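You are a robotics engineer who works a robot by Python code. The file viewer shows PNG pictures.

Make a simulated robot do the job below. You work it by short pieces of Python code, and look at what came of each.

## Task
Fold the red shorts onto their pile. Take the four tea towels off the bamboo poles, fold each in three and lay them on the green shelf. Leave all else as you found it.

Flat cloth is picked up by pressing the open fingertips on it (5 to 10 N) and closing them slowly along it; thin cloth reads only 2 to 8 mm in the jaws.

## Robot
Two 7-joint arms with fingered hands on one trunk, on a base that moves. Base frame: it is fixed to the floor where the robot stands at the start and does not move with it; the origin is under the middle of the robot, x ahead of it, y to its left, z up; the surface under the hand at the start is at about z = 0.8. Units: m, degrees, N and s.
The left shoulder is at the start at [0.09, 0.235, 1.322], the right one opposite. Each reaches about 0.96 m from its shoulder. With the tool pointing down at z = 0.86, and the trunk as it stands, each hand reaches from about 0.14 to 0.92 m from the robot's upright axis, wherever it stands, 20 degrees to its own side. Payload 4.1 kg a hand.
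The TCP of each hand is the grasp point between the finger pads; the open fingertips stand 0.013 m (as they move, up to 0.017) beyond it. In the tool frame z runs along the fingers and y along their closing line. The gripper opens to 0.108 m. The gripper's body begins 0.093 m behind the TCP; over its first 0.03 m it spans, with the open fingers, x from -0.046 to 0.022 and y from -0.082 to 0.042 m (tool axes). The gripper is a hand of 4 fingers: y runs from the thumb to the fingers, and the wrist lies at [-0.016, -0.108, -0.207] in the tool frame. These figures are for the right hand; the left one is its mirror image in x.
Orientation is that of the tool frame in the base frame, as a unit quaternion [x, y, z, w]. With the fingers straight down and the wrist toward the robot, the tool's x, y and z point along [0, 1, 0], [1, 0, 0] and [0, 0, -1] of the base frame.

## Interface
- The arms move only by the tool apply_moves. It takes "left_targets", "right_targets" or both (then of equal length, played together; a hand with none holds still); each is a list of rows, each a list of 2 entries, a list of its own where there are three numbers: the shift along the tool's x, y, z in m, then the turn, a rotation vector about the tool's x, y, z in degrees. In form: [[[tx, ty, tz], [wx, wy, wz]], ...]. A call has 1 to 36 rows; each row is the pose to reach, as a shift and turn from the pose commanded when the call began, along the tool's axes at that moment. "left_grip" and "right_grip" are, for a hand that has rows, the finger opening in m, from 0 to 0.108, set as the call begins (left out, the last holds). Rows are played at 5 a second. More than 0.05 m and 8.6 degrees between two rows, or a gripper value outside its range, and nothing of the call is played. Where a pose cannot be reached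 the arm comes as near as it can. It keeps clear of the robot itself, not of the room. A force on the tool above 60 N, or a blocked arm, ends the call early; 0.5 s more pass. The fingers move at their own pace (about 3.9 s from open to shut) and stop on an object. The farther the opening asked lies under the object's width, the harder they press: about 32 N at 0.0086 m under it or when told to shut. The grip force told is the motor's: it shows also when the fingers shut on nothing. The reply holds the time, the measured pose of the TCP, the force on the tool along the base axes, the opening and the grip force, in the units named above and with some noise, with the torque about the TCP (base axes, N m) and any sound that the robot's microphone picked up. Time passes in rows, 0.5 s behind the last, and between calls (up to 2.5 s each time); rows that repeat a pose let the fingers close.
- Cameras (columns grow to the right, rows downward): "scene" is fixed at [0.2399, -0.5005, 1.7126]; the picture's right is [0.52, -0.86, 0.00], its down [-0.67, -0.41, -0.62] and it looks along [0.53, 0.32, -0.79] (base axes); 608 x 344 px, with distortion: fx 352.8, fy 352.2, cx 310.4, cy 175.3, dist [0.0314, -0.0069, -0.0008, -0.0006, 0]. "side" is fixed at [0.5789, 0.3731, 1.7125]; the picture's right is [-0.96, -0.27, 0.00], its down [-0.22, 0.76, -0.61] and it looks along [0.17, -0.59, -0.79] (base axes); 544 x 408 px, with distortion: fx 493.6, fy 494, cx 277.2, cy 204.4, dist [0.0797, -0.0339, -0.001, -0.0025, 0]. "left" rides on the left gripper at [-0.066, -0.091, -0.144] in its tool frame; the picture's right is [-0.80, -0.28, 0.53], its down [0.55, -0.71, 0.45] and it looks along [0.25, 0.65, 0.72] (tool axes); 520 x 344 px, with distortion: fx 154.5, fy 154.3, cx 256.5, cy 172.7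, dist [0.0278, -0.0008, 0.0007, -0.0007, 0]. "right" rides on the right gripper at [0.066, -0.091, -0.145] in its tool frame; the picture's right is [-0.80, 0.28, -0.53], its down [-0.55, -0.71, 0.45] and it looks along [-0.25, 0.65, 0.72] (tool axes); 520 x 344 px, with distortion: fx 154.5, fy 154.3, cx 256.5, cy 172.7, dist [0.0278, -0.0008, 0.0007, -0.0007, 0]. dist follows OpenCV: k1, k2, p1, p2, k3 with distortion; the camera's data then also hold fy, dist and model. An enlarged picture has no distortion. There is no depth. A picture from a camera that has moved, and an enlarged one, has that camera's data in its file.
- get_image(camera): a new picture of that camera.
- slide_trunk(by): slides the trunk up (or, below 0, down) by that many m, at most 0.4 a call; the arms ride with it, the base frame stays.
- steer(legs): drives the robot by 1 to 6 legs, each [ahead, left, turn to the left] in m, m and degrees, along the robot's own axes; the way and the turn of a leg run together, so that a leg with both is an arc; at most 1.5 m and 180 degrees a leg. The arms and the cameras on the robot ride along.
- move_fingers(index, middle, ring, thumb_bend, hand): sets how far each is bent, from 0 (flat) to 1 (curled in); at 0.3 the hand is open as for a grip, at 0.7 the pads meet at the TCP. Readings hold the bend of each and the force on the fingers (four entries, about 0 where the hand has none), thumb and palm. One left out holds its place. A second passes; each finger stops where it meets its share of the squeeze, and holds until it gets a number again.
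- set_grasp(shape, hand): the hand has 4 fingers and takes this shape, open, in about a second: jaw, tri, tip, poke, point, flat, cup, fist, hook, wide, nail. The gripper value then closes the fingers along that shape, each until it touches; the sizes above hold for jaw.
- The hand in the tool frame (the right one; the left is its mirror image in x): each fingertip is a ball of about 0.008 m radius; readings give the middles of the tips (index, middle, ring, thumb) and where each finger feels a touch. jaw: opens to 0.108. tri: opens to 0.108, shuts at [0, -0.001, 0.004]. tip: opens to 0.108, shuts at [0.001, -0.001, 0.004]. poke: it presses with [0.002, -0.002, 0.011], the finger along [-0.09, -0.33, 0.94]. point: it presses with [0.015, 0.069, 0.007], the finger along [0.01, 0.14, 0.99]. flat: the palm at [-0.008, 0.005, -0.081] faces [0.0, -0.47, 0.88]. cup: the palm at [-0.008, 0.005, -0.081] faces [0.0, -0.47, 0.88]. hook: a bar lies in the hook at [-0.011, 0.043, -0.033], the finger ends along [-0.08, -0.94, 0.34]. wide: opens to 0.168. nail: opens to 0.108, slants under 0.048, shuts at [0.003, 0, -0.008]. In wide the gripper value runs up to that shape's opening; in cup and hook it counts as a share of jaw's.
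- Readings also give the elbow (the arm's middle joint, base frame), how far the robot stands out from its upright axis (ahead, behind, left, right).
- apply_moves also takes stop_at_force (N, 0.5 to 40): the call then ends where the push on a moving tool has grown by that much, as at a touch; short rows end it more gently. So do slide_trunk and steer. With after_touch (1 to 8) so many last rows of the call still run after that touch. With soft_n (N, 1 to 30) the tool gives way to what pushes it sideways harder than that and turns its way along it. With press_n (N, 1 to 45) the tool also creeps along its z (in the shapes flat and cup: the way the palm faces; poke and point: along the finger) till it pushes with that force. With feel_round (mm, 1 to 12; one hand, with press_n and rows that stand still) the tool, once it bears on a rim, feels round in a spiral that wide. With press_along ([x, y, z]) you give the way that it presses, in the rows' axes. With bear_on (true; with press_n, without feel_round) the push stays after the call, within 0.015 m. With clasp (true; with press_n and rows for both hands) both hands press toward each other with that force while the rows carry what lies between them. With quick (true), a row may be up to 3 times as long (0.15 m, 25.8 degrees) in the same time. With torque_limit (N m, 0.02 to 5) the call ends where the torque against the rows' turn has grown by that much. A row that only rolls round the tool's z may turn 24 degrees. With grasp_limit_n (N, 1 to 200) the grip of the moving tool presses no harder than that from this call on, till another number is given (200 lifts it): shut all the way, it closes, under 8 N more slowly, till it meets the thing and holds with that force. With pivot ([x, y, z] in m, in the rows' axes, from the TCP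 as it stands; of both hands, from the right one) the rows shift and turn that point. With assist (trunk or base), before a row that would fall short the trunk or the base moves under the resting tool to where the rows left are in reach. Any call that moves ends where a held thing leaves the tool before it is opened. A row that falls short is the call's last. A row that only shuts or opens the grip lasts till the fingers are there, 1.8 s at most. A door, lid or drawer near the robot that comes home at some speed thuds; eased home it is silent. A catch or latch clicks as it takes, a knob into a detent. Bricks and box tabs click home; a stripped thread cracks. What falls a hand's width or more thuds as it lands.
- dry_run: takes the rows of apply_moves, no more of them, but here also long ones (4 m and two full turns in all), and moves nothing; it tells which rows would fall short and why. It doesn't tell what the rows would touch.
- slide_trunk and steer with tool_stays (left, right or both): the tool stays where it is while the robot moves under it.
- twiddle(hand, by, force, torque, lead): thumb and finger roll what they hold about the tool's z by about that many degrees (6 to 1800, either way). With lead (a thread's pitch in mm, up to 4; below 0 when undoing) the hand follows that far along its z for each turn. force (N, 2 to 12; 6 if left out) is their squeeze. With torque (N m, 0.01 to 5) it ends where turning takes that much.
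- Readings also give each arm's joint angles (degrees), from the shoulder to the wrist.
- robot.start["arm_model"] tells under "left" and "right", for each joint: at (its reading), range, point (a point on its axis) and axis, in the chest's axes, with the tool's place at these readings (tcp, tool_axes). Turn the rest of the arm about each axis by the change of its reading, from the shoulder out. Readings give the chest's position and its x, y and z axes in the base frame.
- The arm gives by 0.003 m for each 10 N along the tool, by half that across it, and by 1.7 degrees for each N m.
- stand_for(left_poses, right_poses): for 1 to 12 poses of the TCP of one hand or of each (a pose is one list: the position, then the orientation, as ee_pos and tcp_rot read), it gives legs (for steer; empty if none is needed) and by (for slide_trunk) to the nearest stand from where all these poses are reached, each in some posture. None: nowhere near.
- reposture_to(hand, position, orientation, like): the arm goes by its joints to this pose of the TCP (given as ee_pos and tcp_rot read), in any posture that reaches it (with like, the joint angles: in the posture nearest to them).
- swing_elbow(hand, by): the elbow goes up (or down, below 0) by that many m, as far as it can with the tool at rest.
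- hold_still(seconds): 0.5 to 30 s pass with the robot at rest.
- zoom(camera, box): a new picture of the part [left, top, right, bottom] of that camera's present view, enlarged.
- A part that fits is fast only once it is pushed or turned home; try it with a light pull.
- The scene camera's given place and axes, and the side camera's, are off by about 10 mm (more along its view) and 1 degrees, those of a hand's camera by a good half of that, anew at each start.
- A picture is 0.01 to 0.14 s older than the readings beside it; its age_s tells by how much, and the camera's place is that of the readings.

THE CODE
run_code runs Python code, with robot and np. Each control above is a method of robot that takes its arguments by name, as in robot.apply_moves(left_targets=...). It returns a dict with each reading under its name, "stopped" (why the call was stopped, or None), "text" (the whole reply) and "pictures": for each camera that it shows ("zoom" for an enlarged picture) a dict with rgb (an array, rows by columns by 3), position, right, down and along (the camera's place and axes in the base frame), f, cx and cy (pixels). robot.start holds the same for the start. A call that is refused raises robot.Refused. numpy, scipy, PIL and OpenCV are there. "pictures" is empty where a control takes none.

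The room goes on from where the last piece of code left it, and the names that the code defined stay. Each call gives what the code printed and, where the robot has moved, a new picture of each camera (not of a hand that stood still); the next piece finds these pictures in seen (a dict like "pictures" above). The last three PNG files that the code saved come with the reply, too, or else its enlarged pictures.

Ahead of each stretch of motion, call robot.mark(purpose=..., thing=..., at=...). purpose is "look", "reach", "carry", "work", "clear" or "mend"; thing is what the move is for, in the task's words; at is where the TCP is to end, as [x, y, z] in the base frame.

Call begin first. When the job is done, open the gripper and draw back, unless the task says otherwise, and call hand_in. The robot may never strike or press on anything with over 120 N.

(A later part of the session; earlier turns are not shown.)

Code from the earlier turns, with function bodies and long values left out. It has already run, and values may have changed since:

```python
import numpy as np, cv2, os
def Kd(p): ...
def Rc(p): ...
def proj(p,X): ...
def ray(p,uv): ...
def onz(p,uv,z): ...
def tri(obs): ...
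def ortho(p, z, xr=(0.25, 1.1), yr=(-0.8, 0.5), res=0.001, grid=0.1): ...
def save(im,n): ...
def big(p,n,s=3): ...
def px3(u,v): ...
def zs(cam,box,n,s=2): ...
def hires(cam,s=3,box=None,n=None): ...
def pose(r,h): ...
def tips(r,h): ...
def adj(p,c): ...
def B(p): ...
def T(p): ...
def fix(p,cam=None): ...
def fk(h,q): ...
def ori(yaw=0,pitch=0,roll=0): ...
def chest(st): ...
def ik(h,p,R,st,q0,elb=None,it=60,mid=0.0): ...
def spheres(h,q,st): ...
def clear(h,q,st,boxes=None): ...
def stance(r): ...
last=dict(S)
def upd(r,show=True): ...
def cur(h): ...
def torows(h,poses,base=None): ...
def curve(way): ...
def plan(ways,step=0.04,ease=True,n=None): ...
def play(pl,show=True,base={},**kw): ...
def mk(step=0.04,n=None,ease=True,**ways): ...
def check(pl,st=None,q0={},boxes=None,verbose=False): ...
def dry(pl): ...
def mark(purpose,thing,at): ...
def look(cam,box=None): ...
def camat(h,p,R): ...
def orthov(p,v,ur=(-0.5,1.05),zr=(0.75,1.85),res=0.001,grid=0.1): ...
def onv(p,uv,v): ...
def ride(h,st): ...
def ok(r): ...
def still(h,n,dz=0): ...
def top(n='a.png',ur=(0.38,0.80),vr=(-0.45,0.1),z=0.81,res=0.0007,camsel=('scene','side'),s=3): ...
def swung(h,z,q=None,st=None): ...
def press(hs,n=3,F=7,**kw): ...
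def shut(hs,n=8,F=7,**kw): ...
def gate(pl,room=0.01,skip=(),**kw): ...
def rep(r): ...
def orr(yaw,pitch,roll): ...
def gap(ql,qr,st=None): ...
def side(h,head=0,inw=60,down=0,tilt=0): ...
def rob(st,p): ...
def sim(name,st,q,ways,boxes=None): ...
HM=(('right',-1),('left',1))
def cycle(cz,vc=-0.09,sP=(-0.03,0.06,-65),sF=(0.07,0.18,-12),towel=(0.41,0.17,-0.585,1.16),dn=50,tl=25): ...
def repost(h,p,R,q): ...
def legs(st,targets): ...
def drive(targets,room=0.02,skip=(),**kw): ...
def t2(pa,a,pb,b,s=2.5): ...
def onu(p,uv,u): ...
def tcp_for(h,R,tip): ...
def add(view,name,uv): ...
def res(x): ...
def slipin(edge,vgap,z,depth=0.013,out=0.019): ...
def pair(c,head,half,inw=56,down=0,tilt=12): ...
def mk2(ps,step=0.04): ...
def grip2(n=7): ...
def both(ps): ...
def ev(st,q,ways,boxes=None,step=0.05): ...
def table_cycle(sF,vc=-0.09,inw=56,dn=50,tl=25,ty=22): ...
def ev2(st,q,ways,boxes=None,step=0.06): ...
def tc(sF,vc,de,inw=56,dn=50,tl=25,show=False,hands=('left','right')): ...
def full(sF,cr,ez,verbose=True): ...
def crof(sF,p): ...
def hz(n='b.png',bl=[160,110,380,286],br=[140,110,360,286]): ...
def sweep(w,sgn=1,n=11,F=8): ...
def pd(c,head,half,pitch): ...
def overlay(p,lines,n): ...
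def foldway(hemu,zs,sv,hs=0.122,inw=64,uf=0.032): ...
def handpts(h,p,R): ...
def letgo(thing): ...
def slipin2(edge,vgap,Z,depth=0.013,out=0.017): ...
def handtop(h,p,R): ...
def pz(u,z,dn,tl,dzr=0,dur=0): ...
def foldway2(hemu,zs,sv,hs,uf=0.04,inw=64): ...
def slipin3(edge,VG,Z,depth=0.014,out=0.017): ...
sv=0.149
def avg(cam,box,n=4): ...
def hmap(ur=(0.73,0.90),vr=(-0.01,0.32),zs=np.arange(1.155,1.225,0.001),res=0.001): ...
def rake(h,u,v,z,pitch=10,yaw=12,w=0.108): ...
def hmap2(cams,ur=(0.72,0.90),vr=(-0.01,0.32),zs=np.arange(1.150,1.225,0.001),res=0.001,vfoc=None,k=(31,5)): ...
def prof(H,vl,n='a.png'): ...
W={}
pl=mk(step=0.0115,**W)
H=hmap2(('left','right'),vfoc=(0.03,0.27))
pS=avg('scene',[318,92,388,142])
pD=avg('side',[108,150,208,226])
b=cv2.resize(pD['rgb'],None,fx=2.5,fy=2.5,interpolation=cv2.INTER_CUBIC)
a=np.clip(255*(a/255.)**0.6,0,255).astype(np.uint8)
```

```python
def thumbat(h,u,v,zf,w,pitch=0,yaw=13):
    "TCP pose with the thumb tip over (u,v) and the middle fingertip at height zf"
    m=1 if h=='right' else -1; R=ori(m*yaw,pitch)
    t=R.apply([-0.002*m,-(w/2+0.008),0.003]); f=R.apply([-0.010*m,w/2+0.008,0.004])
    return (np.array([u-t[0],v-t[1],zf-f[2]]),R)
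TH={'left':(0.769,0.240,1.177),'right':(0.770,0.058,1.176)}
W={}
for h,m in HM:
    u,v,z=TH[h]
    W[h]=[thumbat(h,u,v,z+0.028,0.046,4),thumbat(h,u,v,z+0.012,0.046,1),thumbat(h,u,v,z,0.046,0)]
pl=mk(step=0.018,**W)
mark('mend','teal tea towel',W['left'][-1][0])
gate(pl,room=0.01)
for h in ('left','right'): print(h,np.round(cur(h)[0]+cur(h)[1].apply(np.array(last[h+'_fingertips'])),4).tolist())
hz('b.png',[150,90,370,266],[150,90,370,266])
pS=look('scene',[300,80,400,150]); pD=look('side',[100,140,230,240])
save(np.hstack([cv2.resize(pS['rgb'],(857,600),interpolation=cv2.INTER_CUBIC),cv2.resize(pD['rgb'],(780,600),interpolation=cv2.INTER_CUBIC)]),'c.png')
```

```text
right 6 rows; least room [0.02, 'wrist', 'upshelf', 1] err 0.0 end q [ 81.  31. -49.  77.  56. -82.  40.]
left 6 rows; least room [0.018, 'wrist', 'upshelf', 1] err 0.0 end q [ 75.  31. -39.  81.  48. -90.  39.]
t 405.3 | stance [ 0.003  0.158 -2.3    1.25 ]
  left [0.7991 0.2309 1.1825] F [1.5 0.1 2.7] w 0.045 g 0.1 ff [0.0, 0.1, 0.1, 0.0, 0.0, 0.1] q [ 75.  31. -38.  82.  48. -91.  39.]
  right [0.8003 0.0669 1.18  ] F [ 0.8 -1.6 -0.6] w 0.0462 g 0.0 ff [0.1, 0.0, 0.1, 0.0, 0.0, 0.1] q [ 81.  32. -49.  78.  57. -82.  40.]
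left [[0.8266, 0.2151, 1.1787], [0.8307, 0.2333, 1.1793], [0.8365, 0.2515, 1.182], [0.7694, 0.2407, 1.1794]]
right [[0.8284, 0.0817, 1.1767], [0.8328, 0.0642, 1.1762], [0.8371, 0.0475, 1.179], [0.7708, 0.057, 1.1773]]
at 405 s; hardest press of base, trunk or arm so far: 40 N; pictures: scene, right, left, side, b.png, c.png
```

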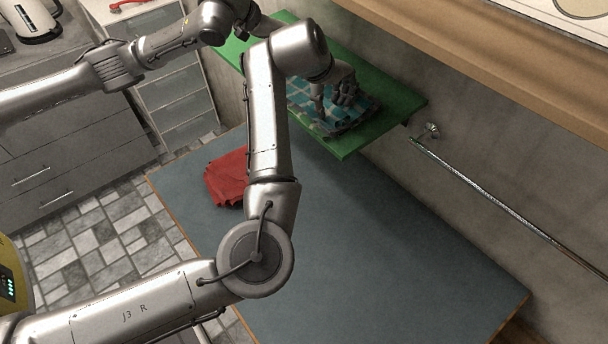

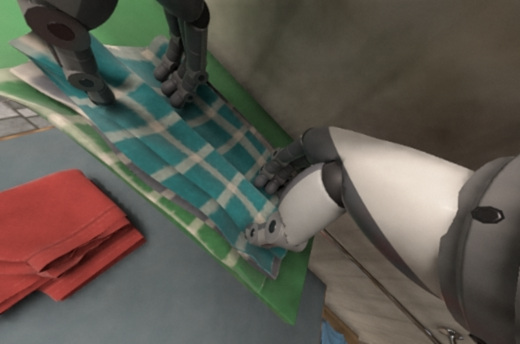

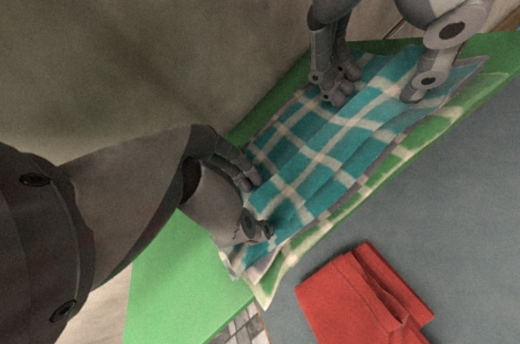

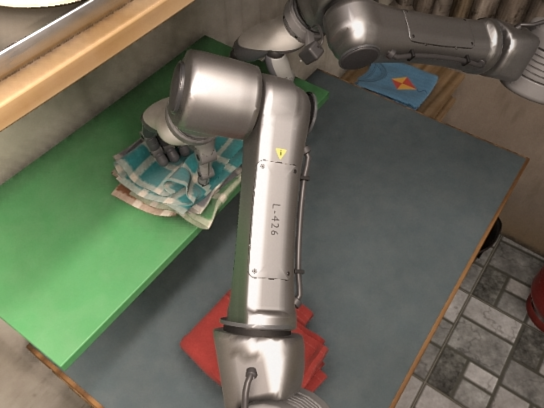

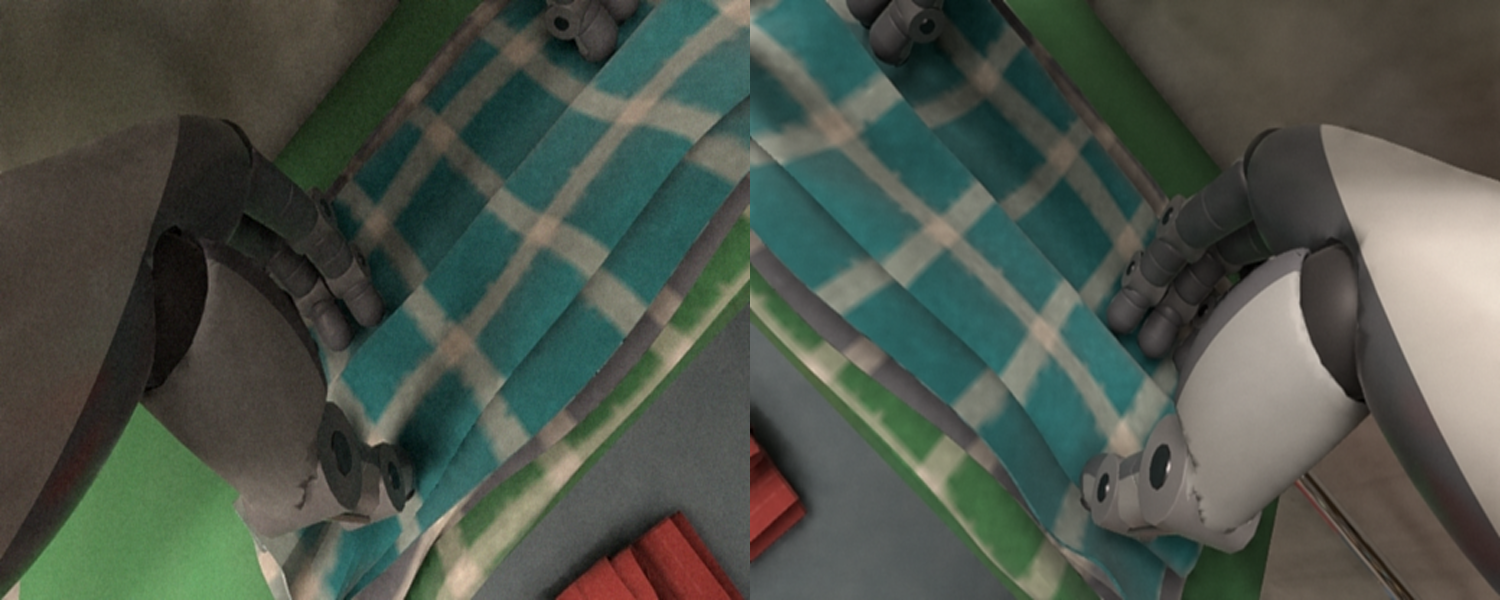

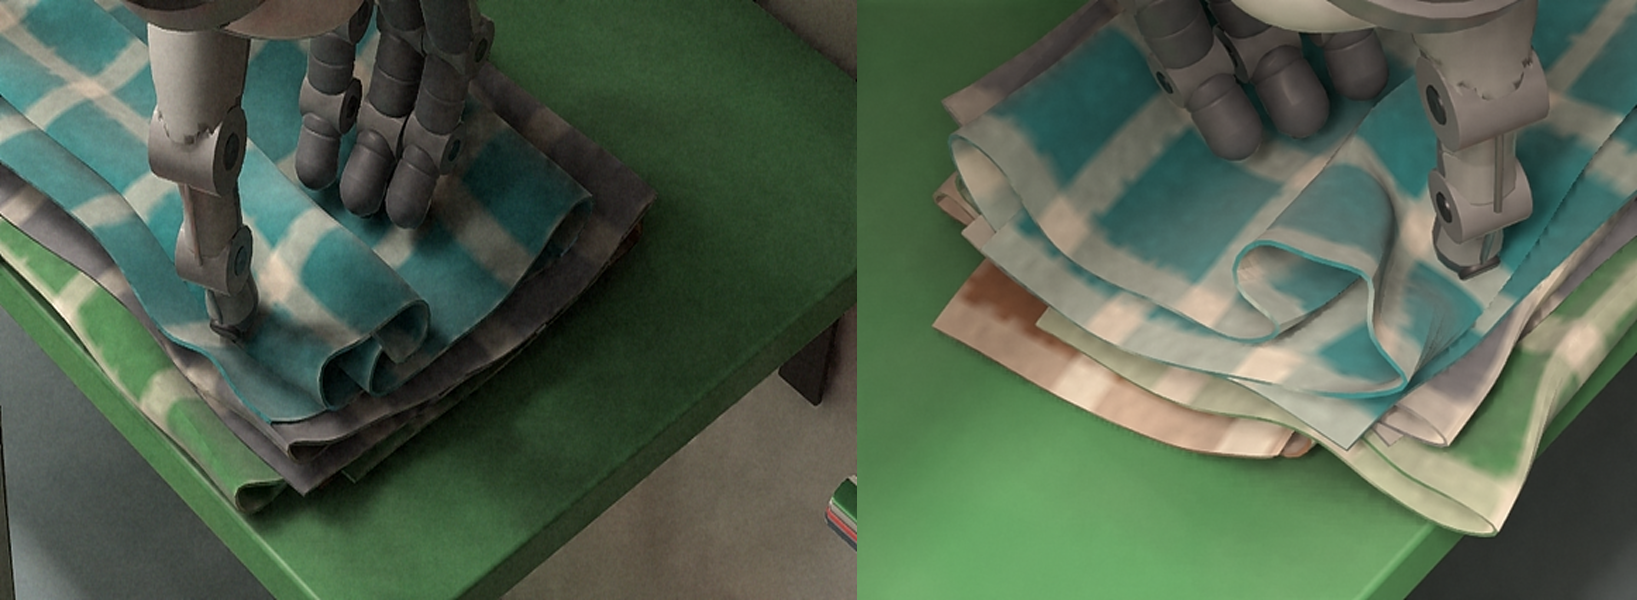

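```python
up=[0,0,0,0.0005,0.0015,0.003,0.005,0.008,0.010,0.011,0.011]
rows=[[[0,-min(0.023,0.00277*(i+1)),-up[i]],[0,0,0]] for i in range(len(up))]
mark('mend','teal tea towel',cur('left')[0]+[-0.022,0.005,0.011])
ok(upd(robot.apply_moves(left_targets=rows,right_targets=rows,left_grip=0,right_grip=0)))
hz('b.png',[170,100,370,260],[150,100,350,260])
pS=look('scene',[300,80,400,150]); pD=look('side',[100,140,230,240])
save(np.hstack([cv2.resize(pS['rgb'],(857,600),interpolation=cv2.INTER_CUBIC),cv2.resize(pD['rgb'],(780,600),interpolation=cv2.INTER_CUBIC)]),'c.png')
```

```text
t 408.1 | stance [ 0.003  0.158 -2.3    1.25 ]
  left [0.7772 0.2359 1.1928] F [-1.1  2.2 -1.5] w 0.0 g 32.0 ff [0.0, 0.0, 0.1, 0.0, 0.0, 0.0] q [ 74.  33. -37.  88.  49. -94.  42.]
  right [0.7777 0.0617 1.1916] F [ 0.4 -0.4 -0.6] w 0.0 g 32.6 ff [0.0, 0.0, 0.0, 0.1, 0.0, 0.1] q [ 80.  34. -48.  84.  57. -86.  43.]
at 408 s; hardest press of base, trunk or arm so far: 40 N; pictures: scene, right, left, side, b.png, c.png
```

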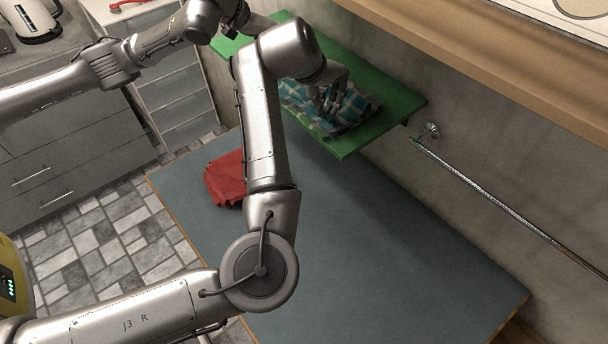

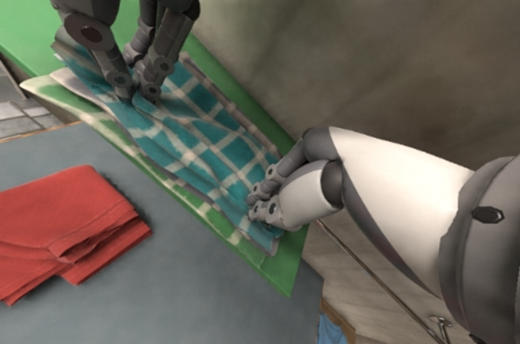

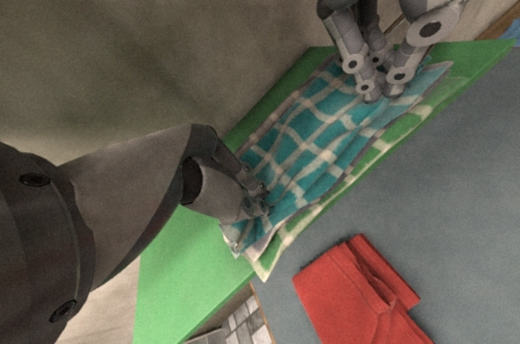

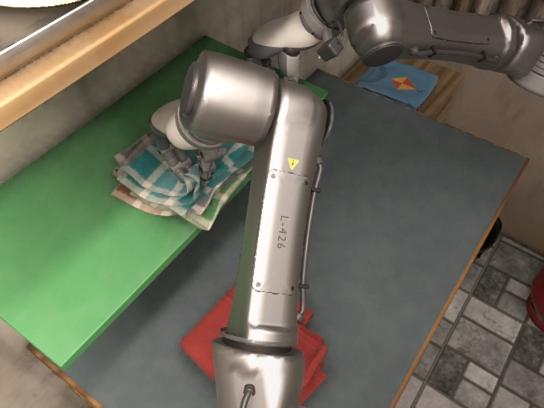

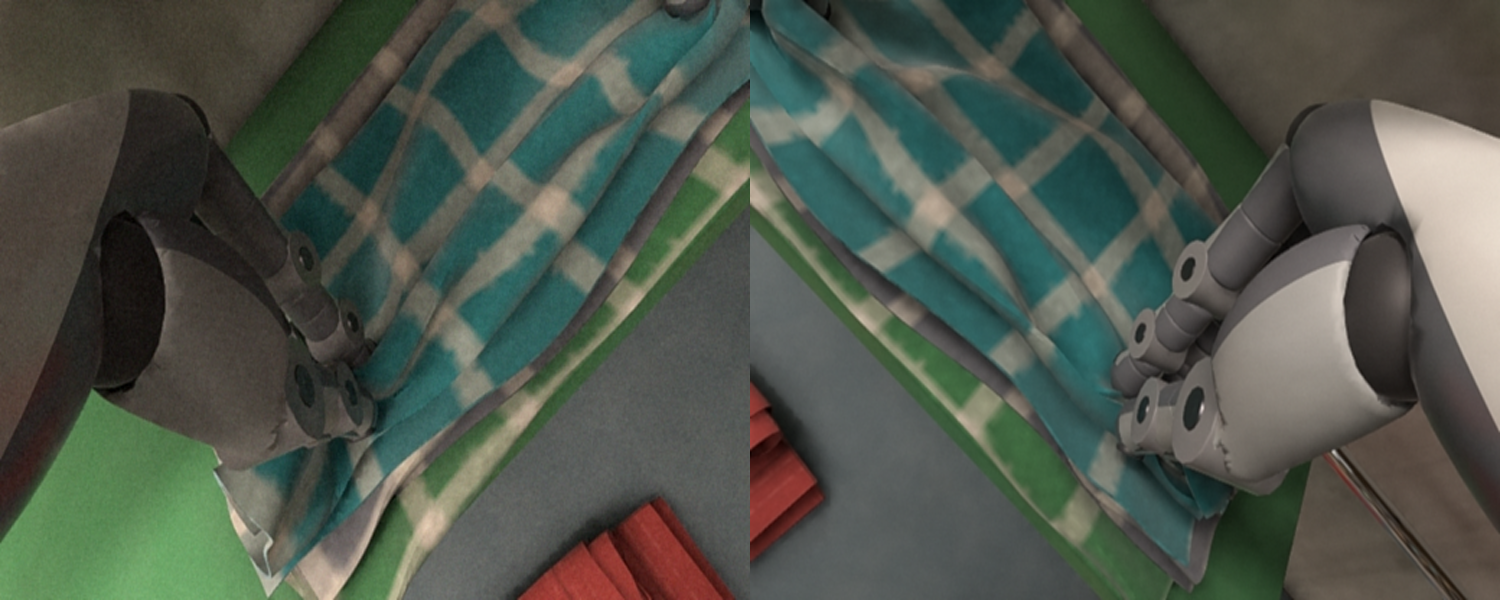

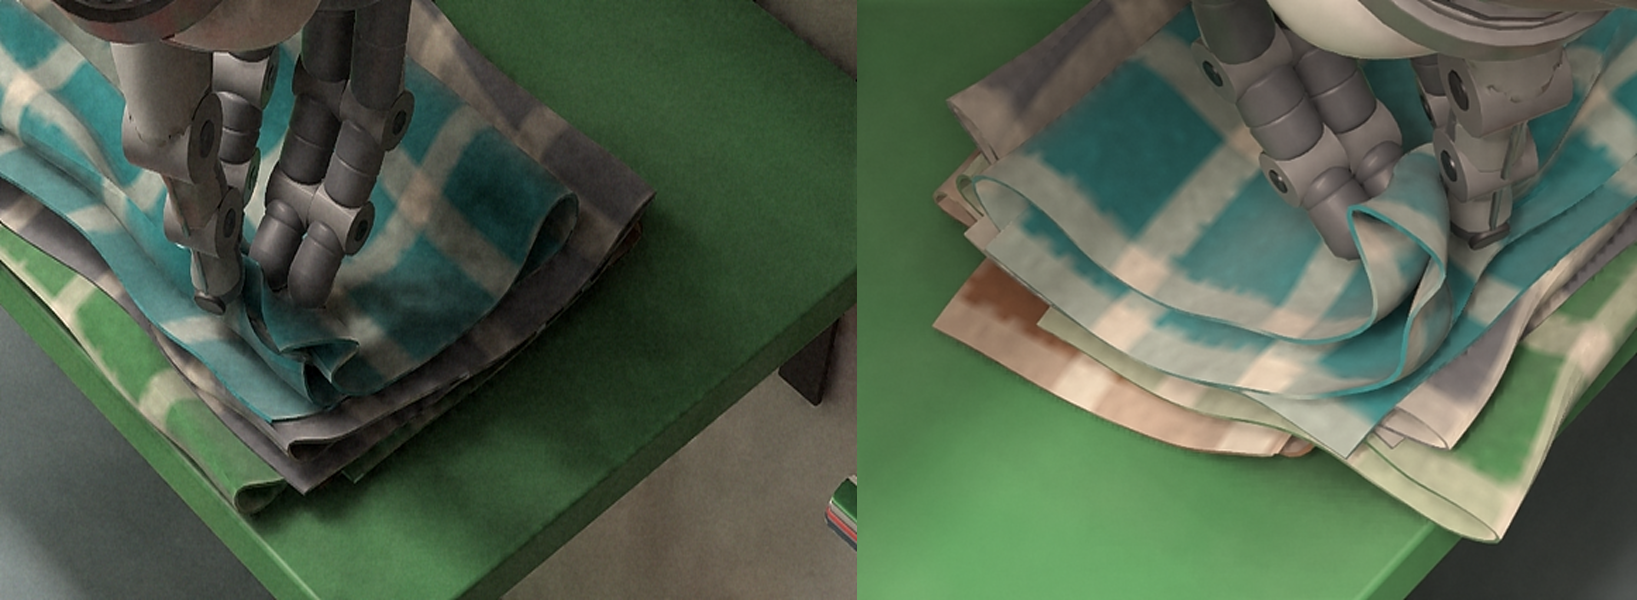

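```python
W={}
for h,m in HM:
    p,R=cur(h); v=sv+m*0.0875
    W[h]=[(np.array([0.779,v,1.21]),ori(-m*13,9)),(np.array([0.790,v,1.245]),ori(-m*12,25))]
mark('mend','teal tea towel',W['left'][-1][0])
gate(mk(step=0.025,**W),room=0.01)
hz('b.png',[150,90,400,290],[120,90,370,290])
pS=look('scene',[290,65,400,150]); pD=look('side',[95,120,235,240])
save(np.hstack([cv2.resize(pS['rgb'],(776,600),interpolation=cv2.INTER_CUBIC),cv2.resize(pD['rgb'],(700,600),interpolation=cv2.INTER_CUBIC)]),'c.png')
```

```text
right 8 rows; least room [0.029, 'wrist', 'upshelf', 0] err 0.0 end q [ 73.  39. -47.  98.  35. -73.  53.]
left 8 rows; least room [0.029, 'wrist', 'upshelf', 0] err 0.0 end q [ 68.  36. -37. 100.  30. -81.  48.]
t 410.4 | stance [ 0.003  0.158 -2.3    1.25 ]
  left [0.7898 0.2364 1.2446] F [-1.3  1.2 -2. ] w 0.0 g 32.3 ff [0.0, 0.0, 0.0, 0.0, 0.0, 0.0] q [ 68.  36. -36. 101.  30. -81.  48.]
  right [0.7893 0.0614 1.2444] F [-0.5  0.2 -1.1] w 0.0 g 31.8 ff [0.0, 0.0, 0.0, 0.1, 0.1, 0.0] q [ 74.  39. -46.  98.  35. -74.  53.]
at 410 s; hardest press of base, trunk or arm so far: 40 N; pictures: scene, right, left, side, b.png, c.png
```

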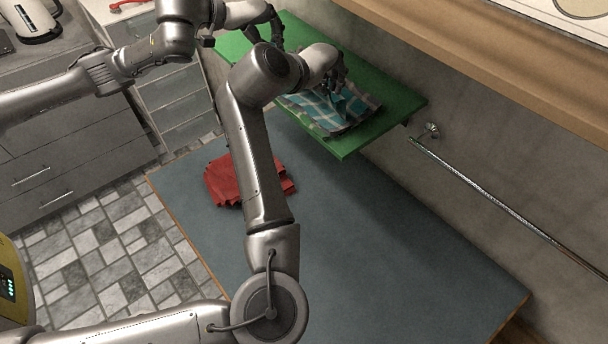

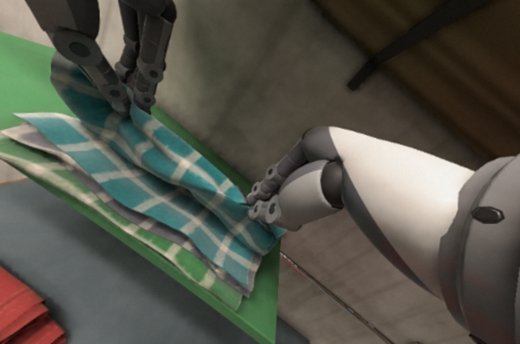

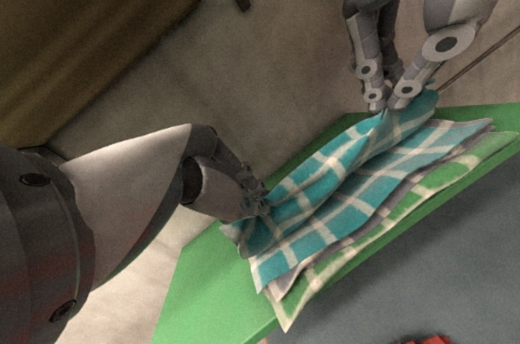

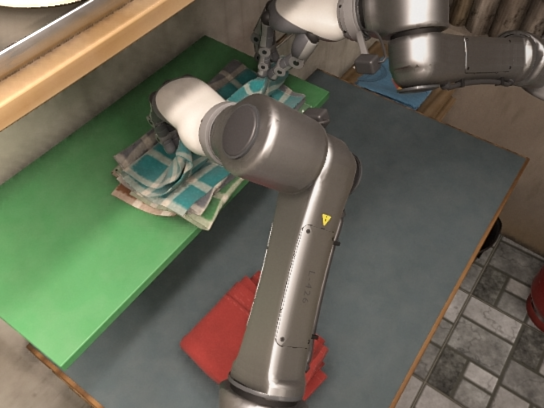

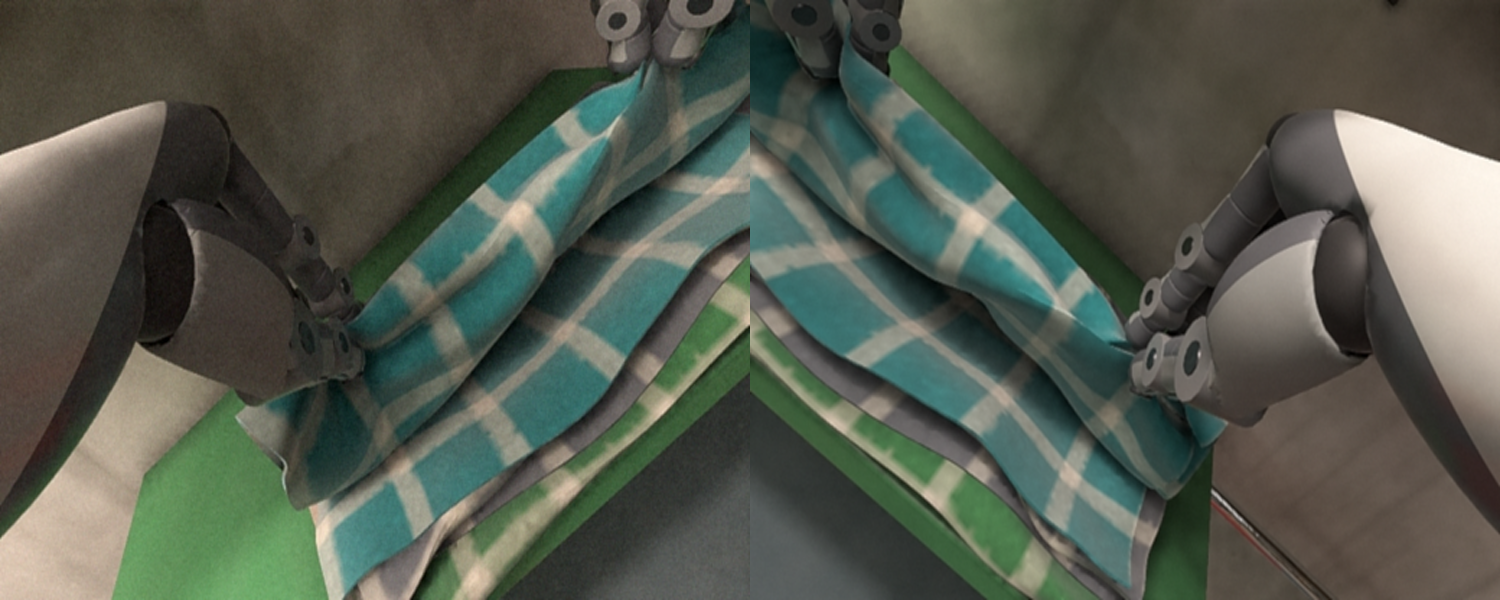

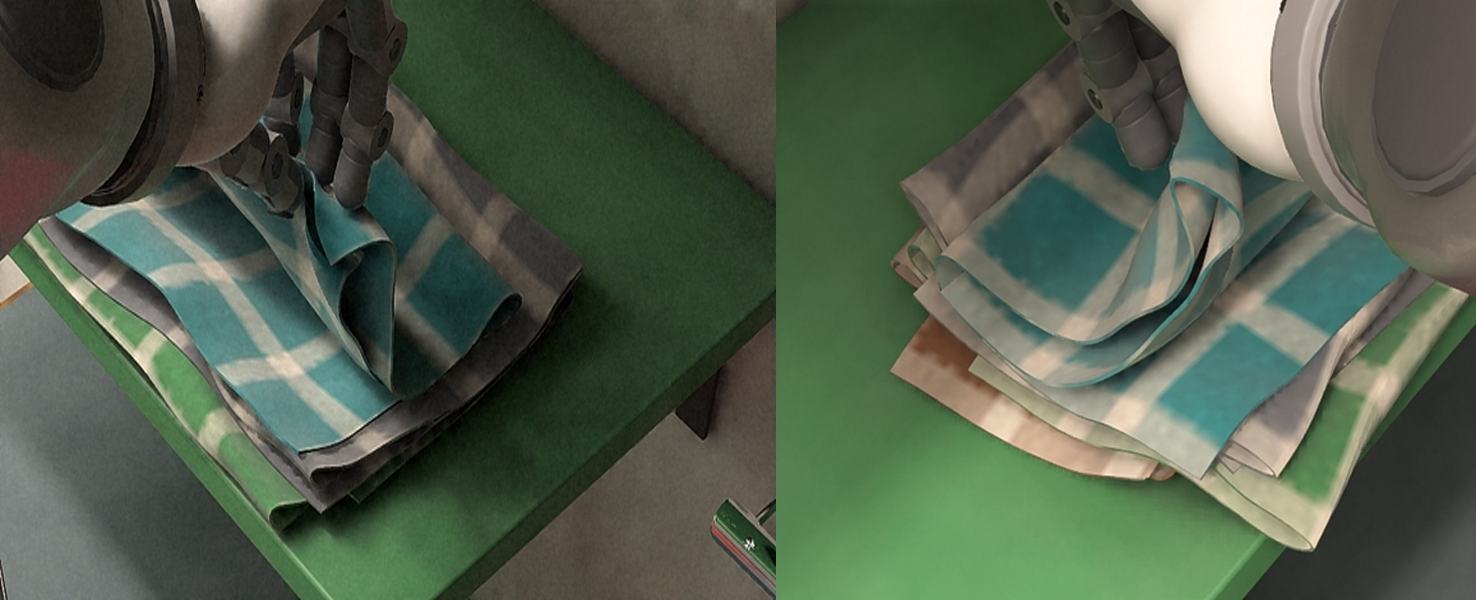

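```python
def pdn(u,z,pitch,dzr=0,dur=0,half=0.089):
    return {h:(np.array([u+(dur if h=='right' else 0),sv+m*half,z+(dzr if h=='right' else 0)]),ori(-m*12,pitch)) for h,m in HM}
pl=mk2([pdn(0.815,1.285,42),pdn(0.86,1.322,56),pdn(0.900,1.328,62)],0.028)
mark('mend','teal tea towel',pl['left'][-1][0])
gate(pl,room=0.01)
hz('b.png',[150,120,400,320],[120,120,370,320])
top('a.png',ur=(0.70,1.03),vr=(-0.07,0.40),z=1.18)
```

```text
left 10 rows; least room [0.072, 'wrist', 'upshelf', 0] err 0.0 end q [ 64.  28. -32.  79. -10. -38.  58.]
right 10 rows; least room [0.073, 'wrist', 'upshelf', 0] err 0.0 end q [ 68.  28. -39.  74. -10. -34.  65.]
t 413.7 | stance [ 0.003  0.158 -2.3    1.25 ]
  left [0.9001 0.2383 1.3273] F [-1.9  0.2  0.2] w 0.0 g 31.8 ff [0.0, 0.0, 0.0, 0.0, 0.1, 0.0] q [ 64.  28. -32.  80.  -9. -39.  57.]
  right [0.9004 0.0593 1.3283] F [-2.3 -0.2 -1.6] w 0.0 g 32.3 ff [0.0, 0.0, 0.1, 0.0, 0.1, 0.0] q [ 68.  28. -38.  76. -10. -35.  64.]
at 414 s; hardest press of base, trunk or arm so far: 40 N; pictures: scene, right, left, side, b.png, a.png
```

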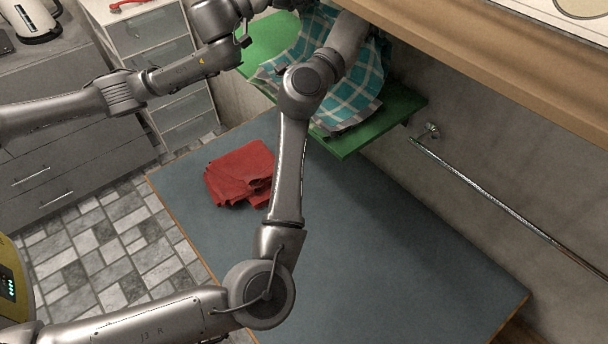

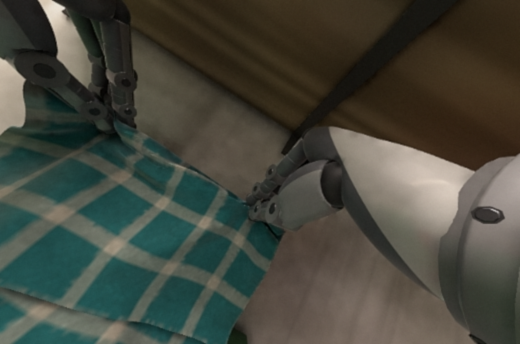

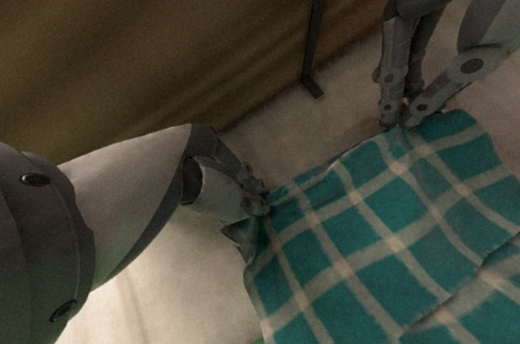

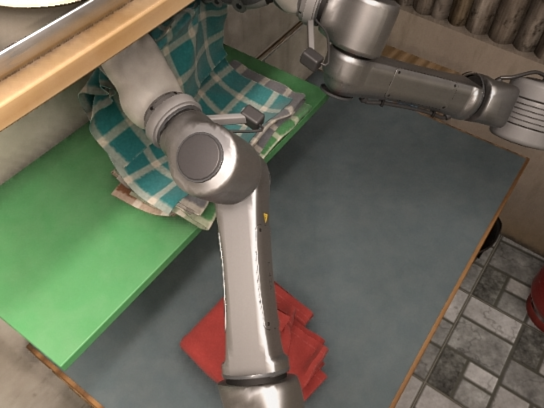

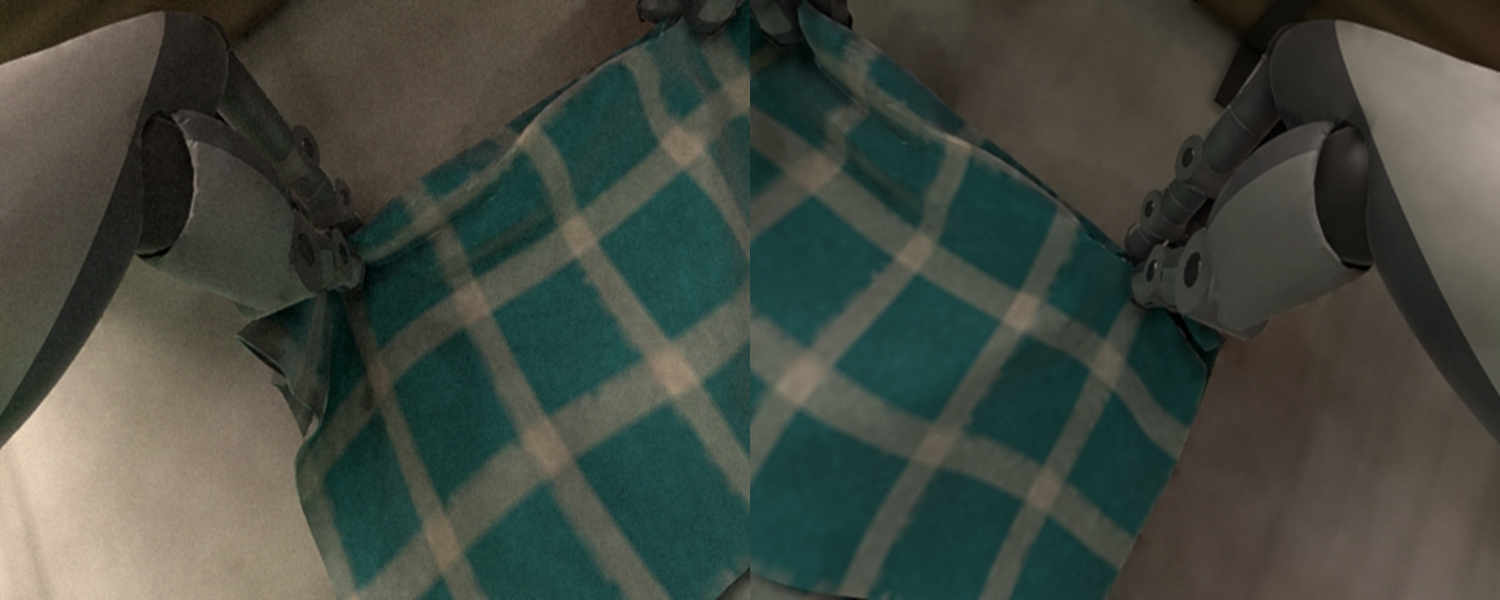

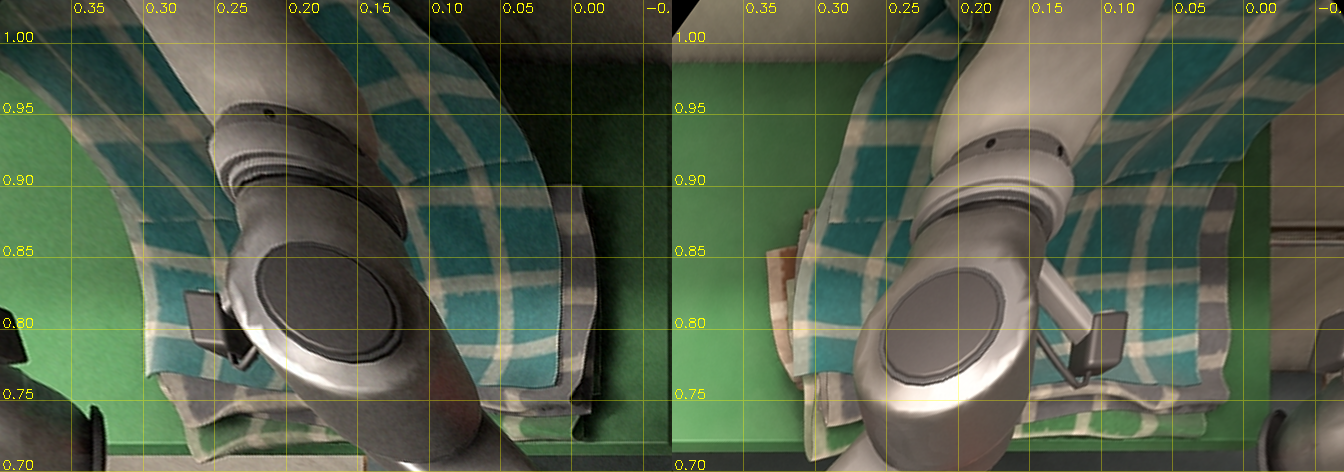

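```python
LP=[(0.912,1.333,62),(0.903,1.305,62),(0.871,1.270,60),(0.836,1.241,56),(0.812,1.224,53),(0.799,1.215,51)]
RP=[(0.904,1.327,62),(0.897,1.301,62),(0.864,1.266,60),(0.830,1.237,56),(0.809,1.220,53),(0.797,1.211,51)]
W={'left':[(np.array([u,sv+0.089,z]),ori(-12,p)) for u,z,p in LP],'right':[(np.array([u,sv-0.089,z]),ori(12,p)) for u,z,p in RP]}
mark('mend','teal tea towel',W['left'][-1][0])
gate(mk(step=0.015,**W),room=0.003)
hz('b.png',[150,90,400,290],[120,90,370,290])
top('a.png',ur=(0.70,0.95),vr=(-0.04,0.35),z=1.185,res=0.00056)
pS=look('scene',[290,75,400,155]); pD=look('side',[95,125,235,240])
save(np.hstack([cv2.resize(pS['rgb'],(825,600),interpolation=cv2.INTER_CUBIC),cv2.resize(pD['rgb'],(730,600),interpolation=cv2.INTER_CUBIC)]),'c.png')
```

```text
left 14 rows; least room [0.052, 'thumb', 'shelf', 13] err 0.0 end q [ 50.  31. -35. 103.  -6. -57.  55.]
right 14 rows; least room [0.049, 'thumb', 'shelf', 13] err 0.0 end q [ 54.  33. -43. 101.  -5. -53.  62.]
t 417.1 | stance [ 0.003  0.158 -2.3    1.249]
  left [0.7992 0.2372 1.2153] F [-1.1  1.9 -0.8] w 0.0 g 32.6 ff [0.0, 0.0, 0.0, 0.0, 0.0, 0.0] q [ 50.  32. -35. 104.  -6. -57.  55.]
  right [0.7977 0.0594 1.2111] F [-0.  -0.2 -1.3] w 0.0 g 31.9 ff [0.1, 0.0, 0.0, 0.0, 0.0, 0.0] q [ 55.  34. -43. 101.  -6. -53.  63.]
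at 417 s; hardest press of base, trunk or arm so far: 40 N; pictures: scene, right, left, side, b.png, a.png, c.png
```

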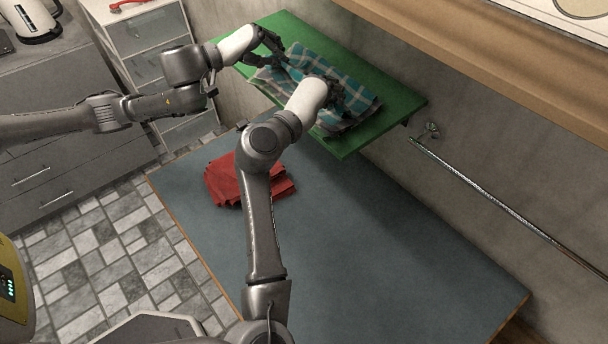

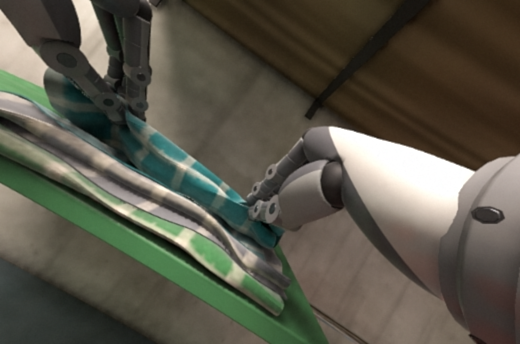

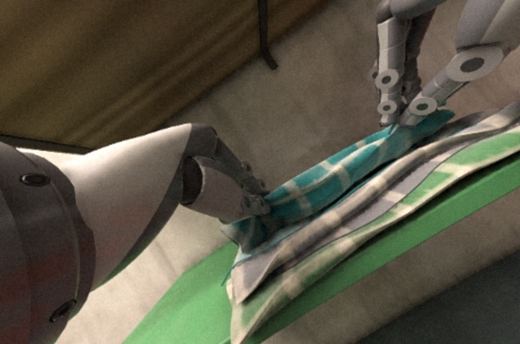

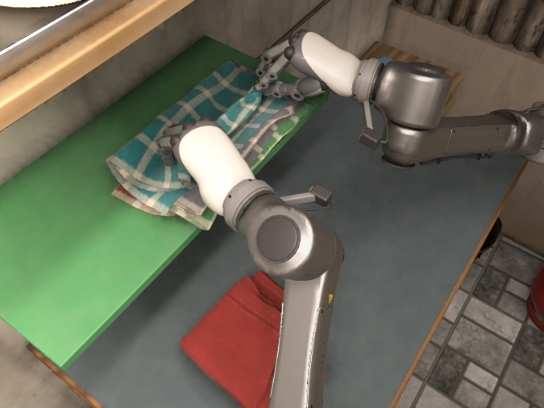

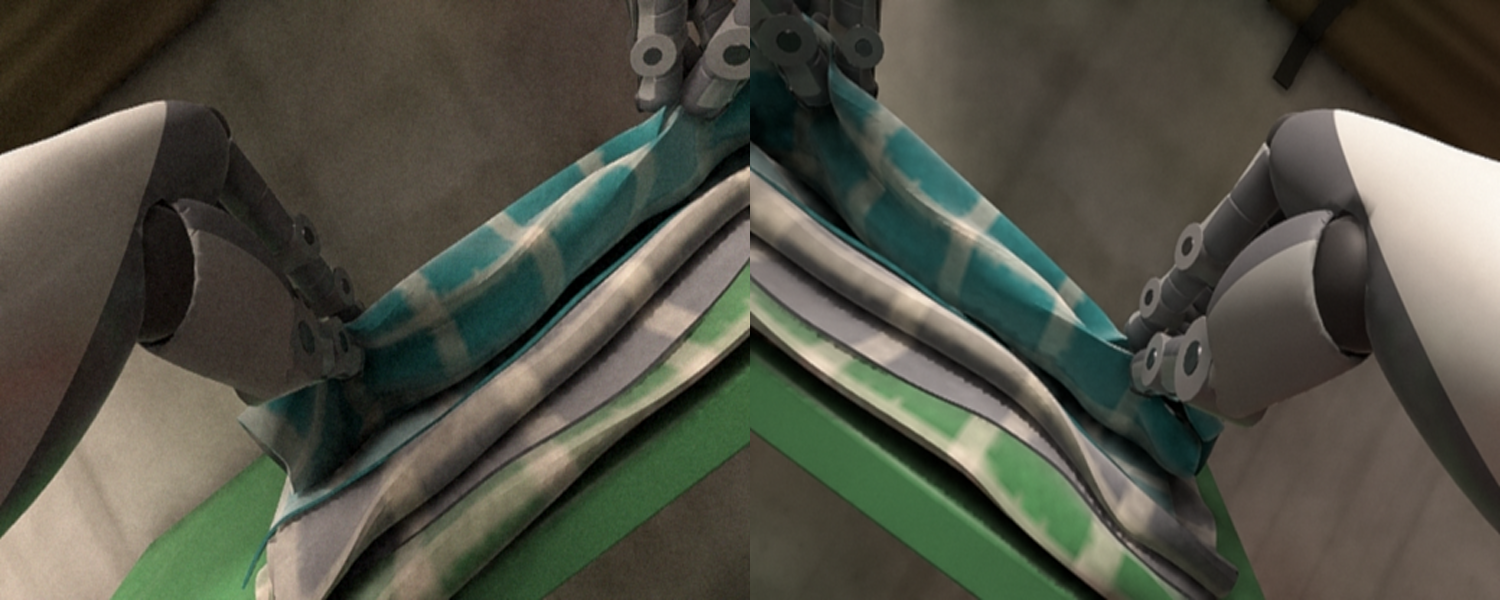

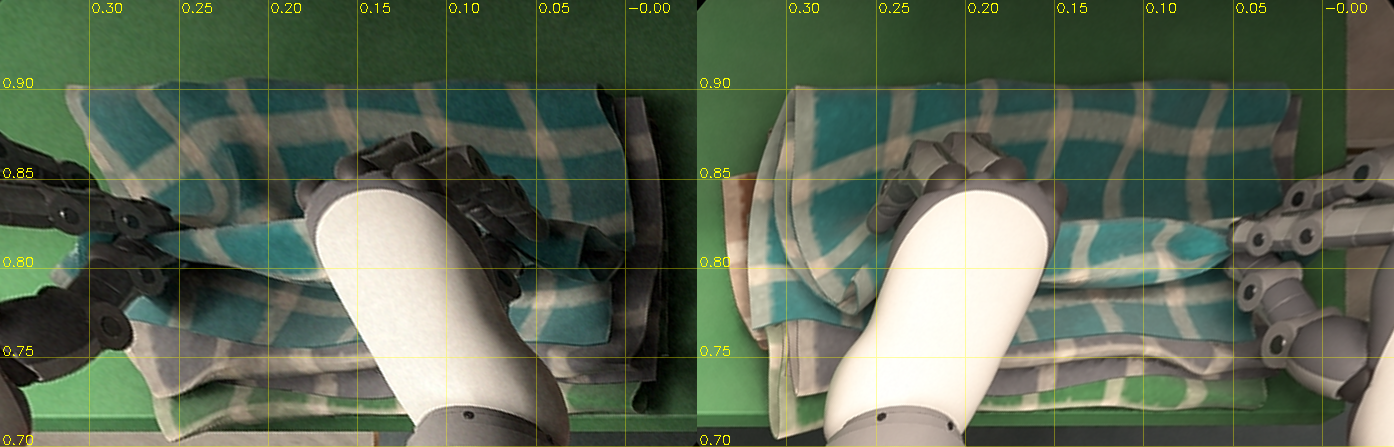

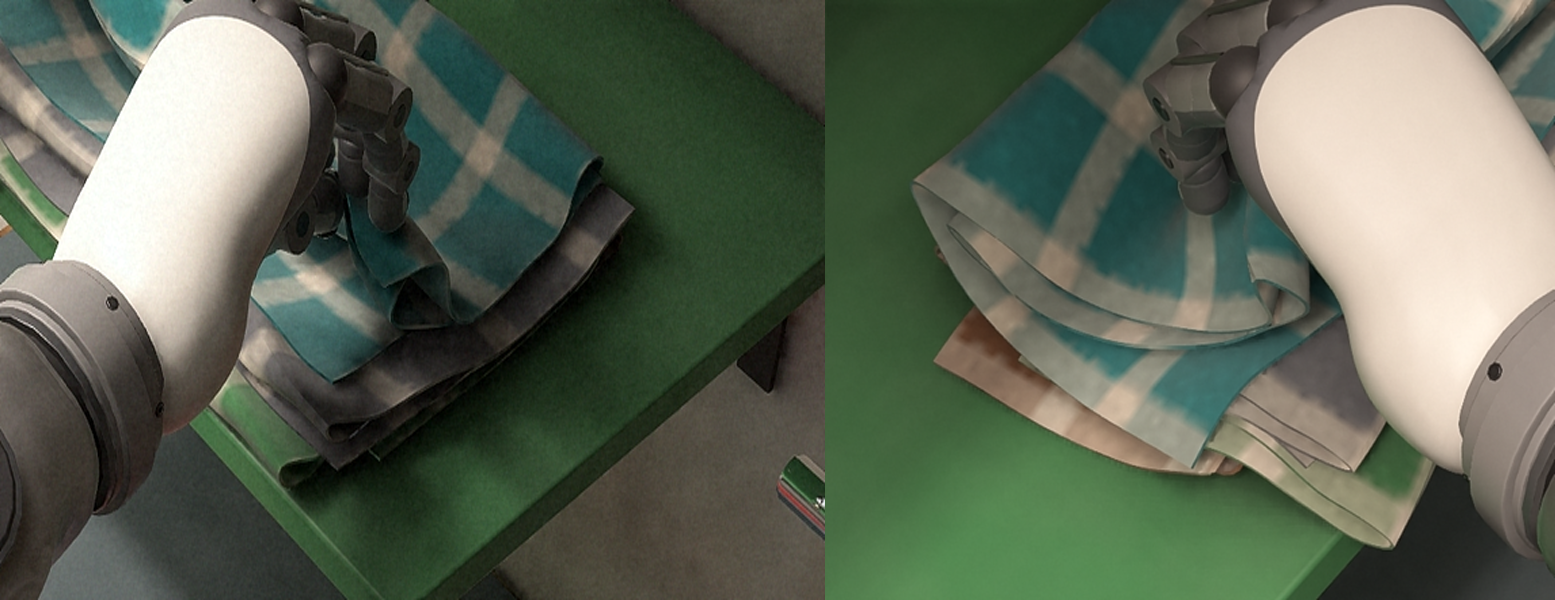

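```python
W={'left':[(np.array([0.793,sv+0.091,1.211]),ori(-12,53)),(np.array([0.787,sv+0.092,1.207]),ori(-12,55))],
   'right':[(np.array([0.786,sv-0.091,1.208]),ori(12,53)),(np.array([0.775,sv-0.092,1.205]),ori(12,55))]}
mark('mend','teal tea towel',W['left'][-1][0])
gate(mk(step=0.01,**W),room=0.003)
hz('b.png',[150,90,400,290],[120,90,370,290])
top('a.png',ur=(0.70,0.95),vr=(-0.04,0.35),z=1.19,res=0.00056)
pS=look('scene',[290,75,400,155]); pD=look('side',[95,125,235,240])
save(np.hstack([cv2.resize(pS['rgb'],(825,600),interpolation=cv2.INTER_CUBIC),cv2.resize(pD['rgb'],(730,600),interpolation=cv2.INTER_CUBIC)]),'c.png')
```

```text
left 4 rows; least room [0.042, 'thumb', 'shelf', 3] err 0.0 end q [ 46.  31. -35. 105. -13. -53.  57.]
right 4 rows; least room [0.046, 'thumb', 'shelf', 1] err 0.0 end q [ 50.  33. -42. 104. -13. -51.  65.]
t 418.6 | stance [ 0.002  0.158 -2.3    1.25 ]
  left [0.7869 0.2408 1.2073] F [-1.6 -2.1  0.1] w 0.0 g 32.4 ff [0.0, 0.0, 0.1, 0.0, 0.0, 0.1] q [ 46.  31. -34. 106. -12. -54.  57.]
  right [0.7744 0.0574 1.2054] F [-0.9  2.2 -0.8] w 0.0 g 31.9 ff [0.0, 0.0, 0.0, 0.0, 0.1, 0.1] q [ 51.  34. -43. 105. -12. -53.  65.]
at 419 s; hardest press of base, trunk or arm so far: 40 N; pictures: scene, right, left, side, b.png, a.png, c.png
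```

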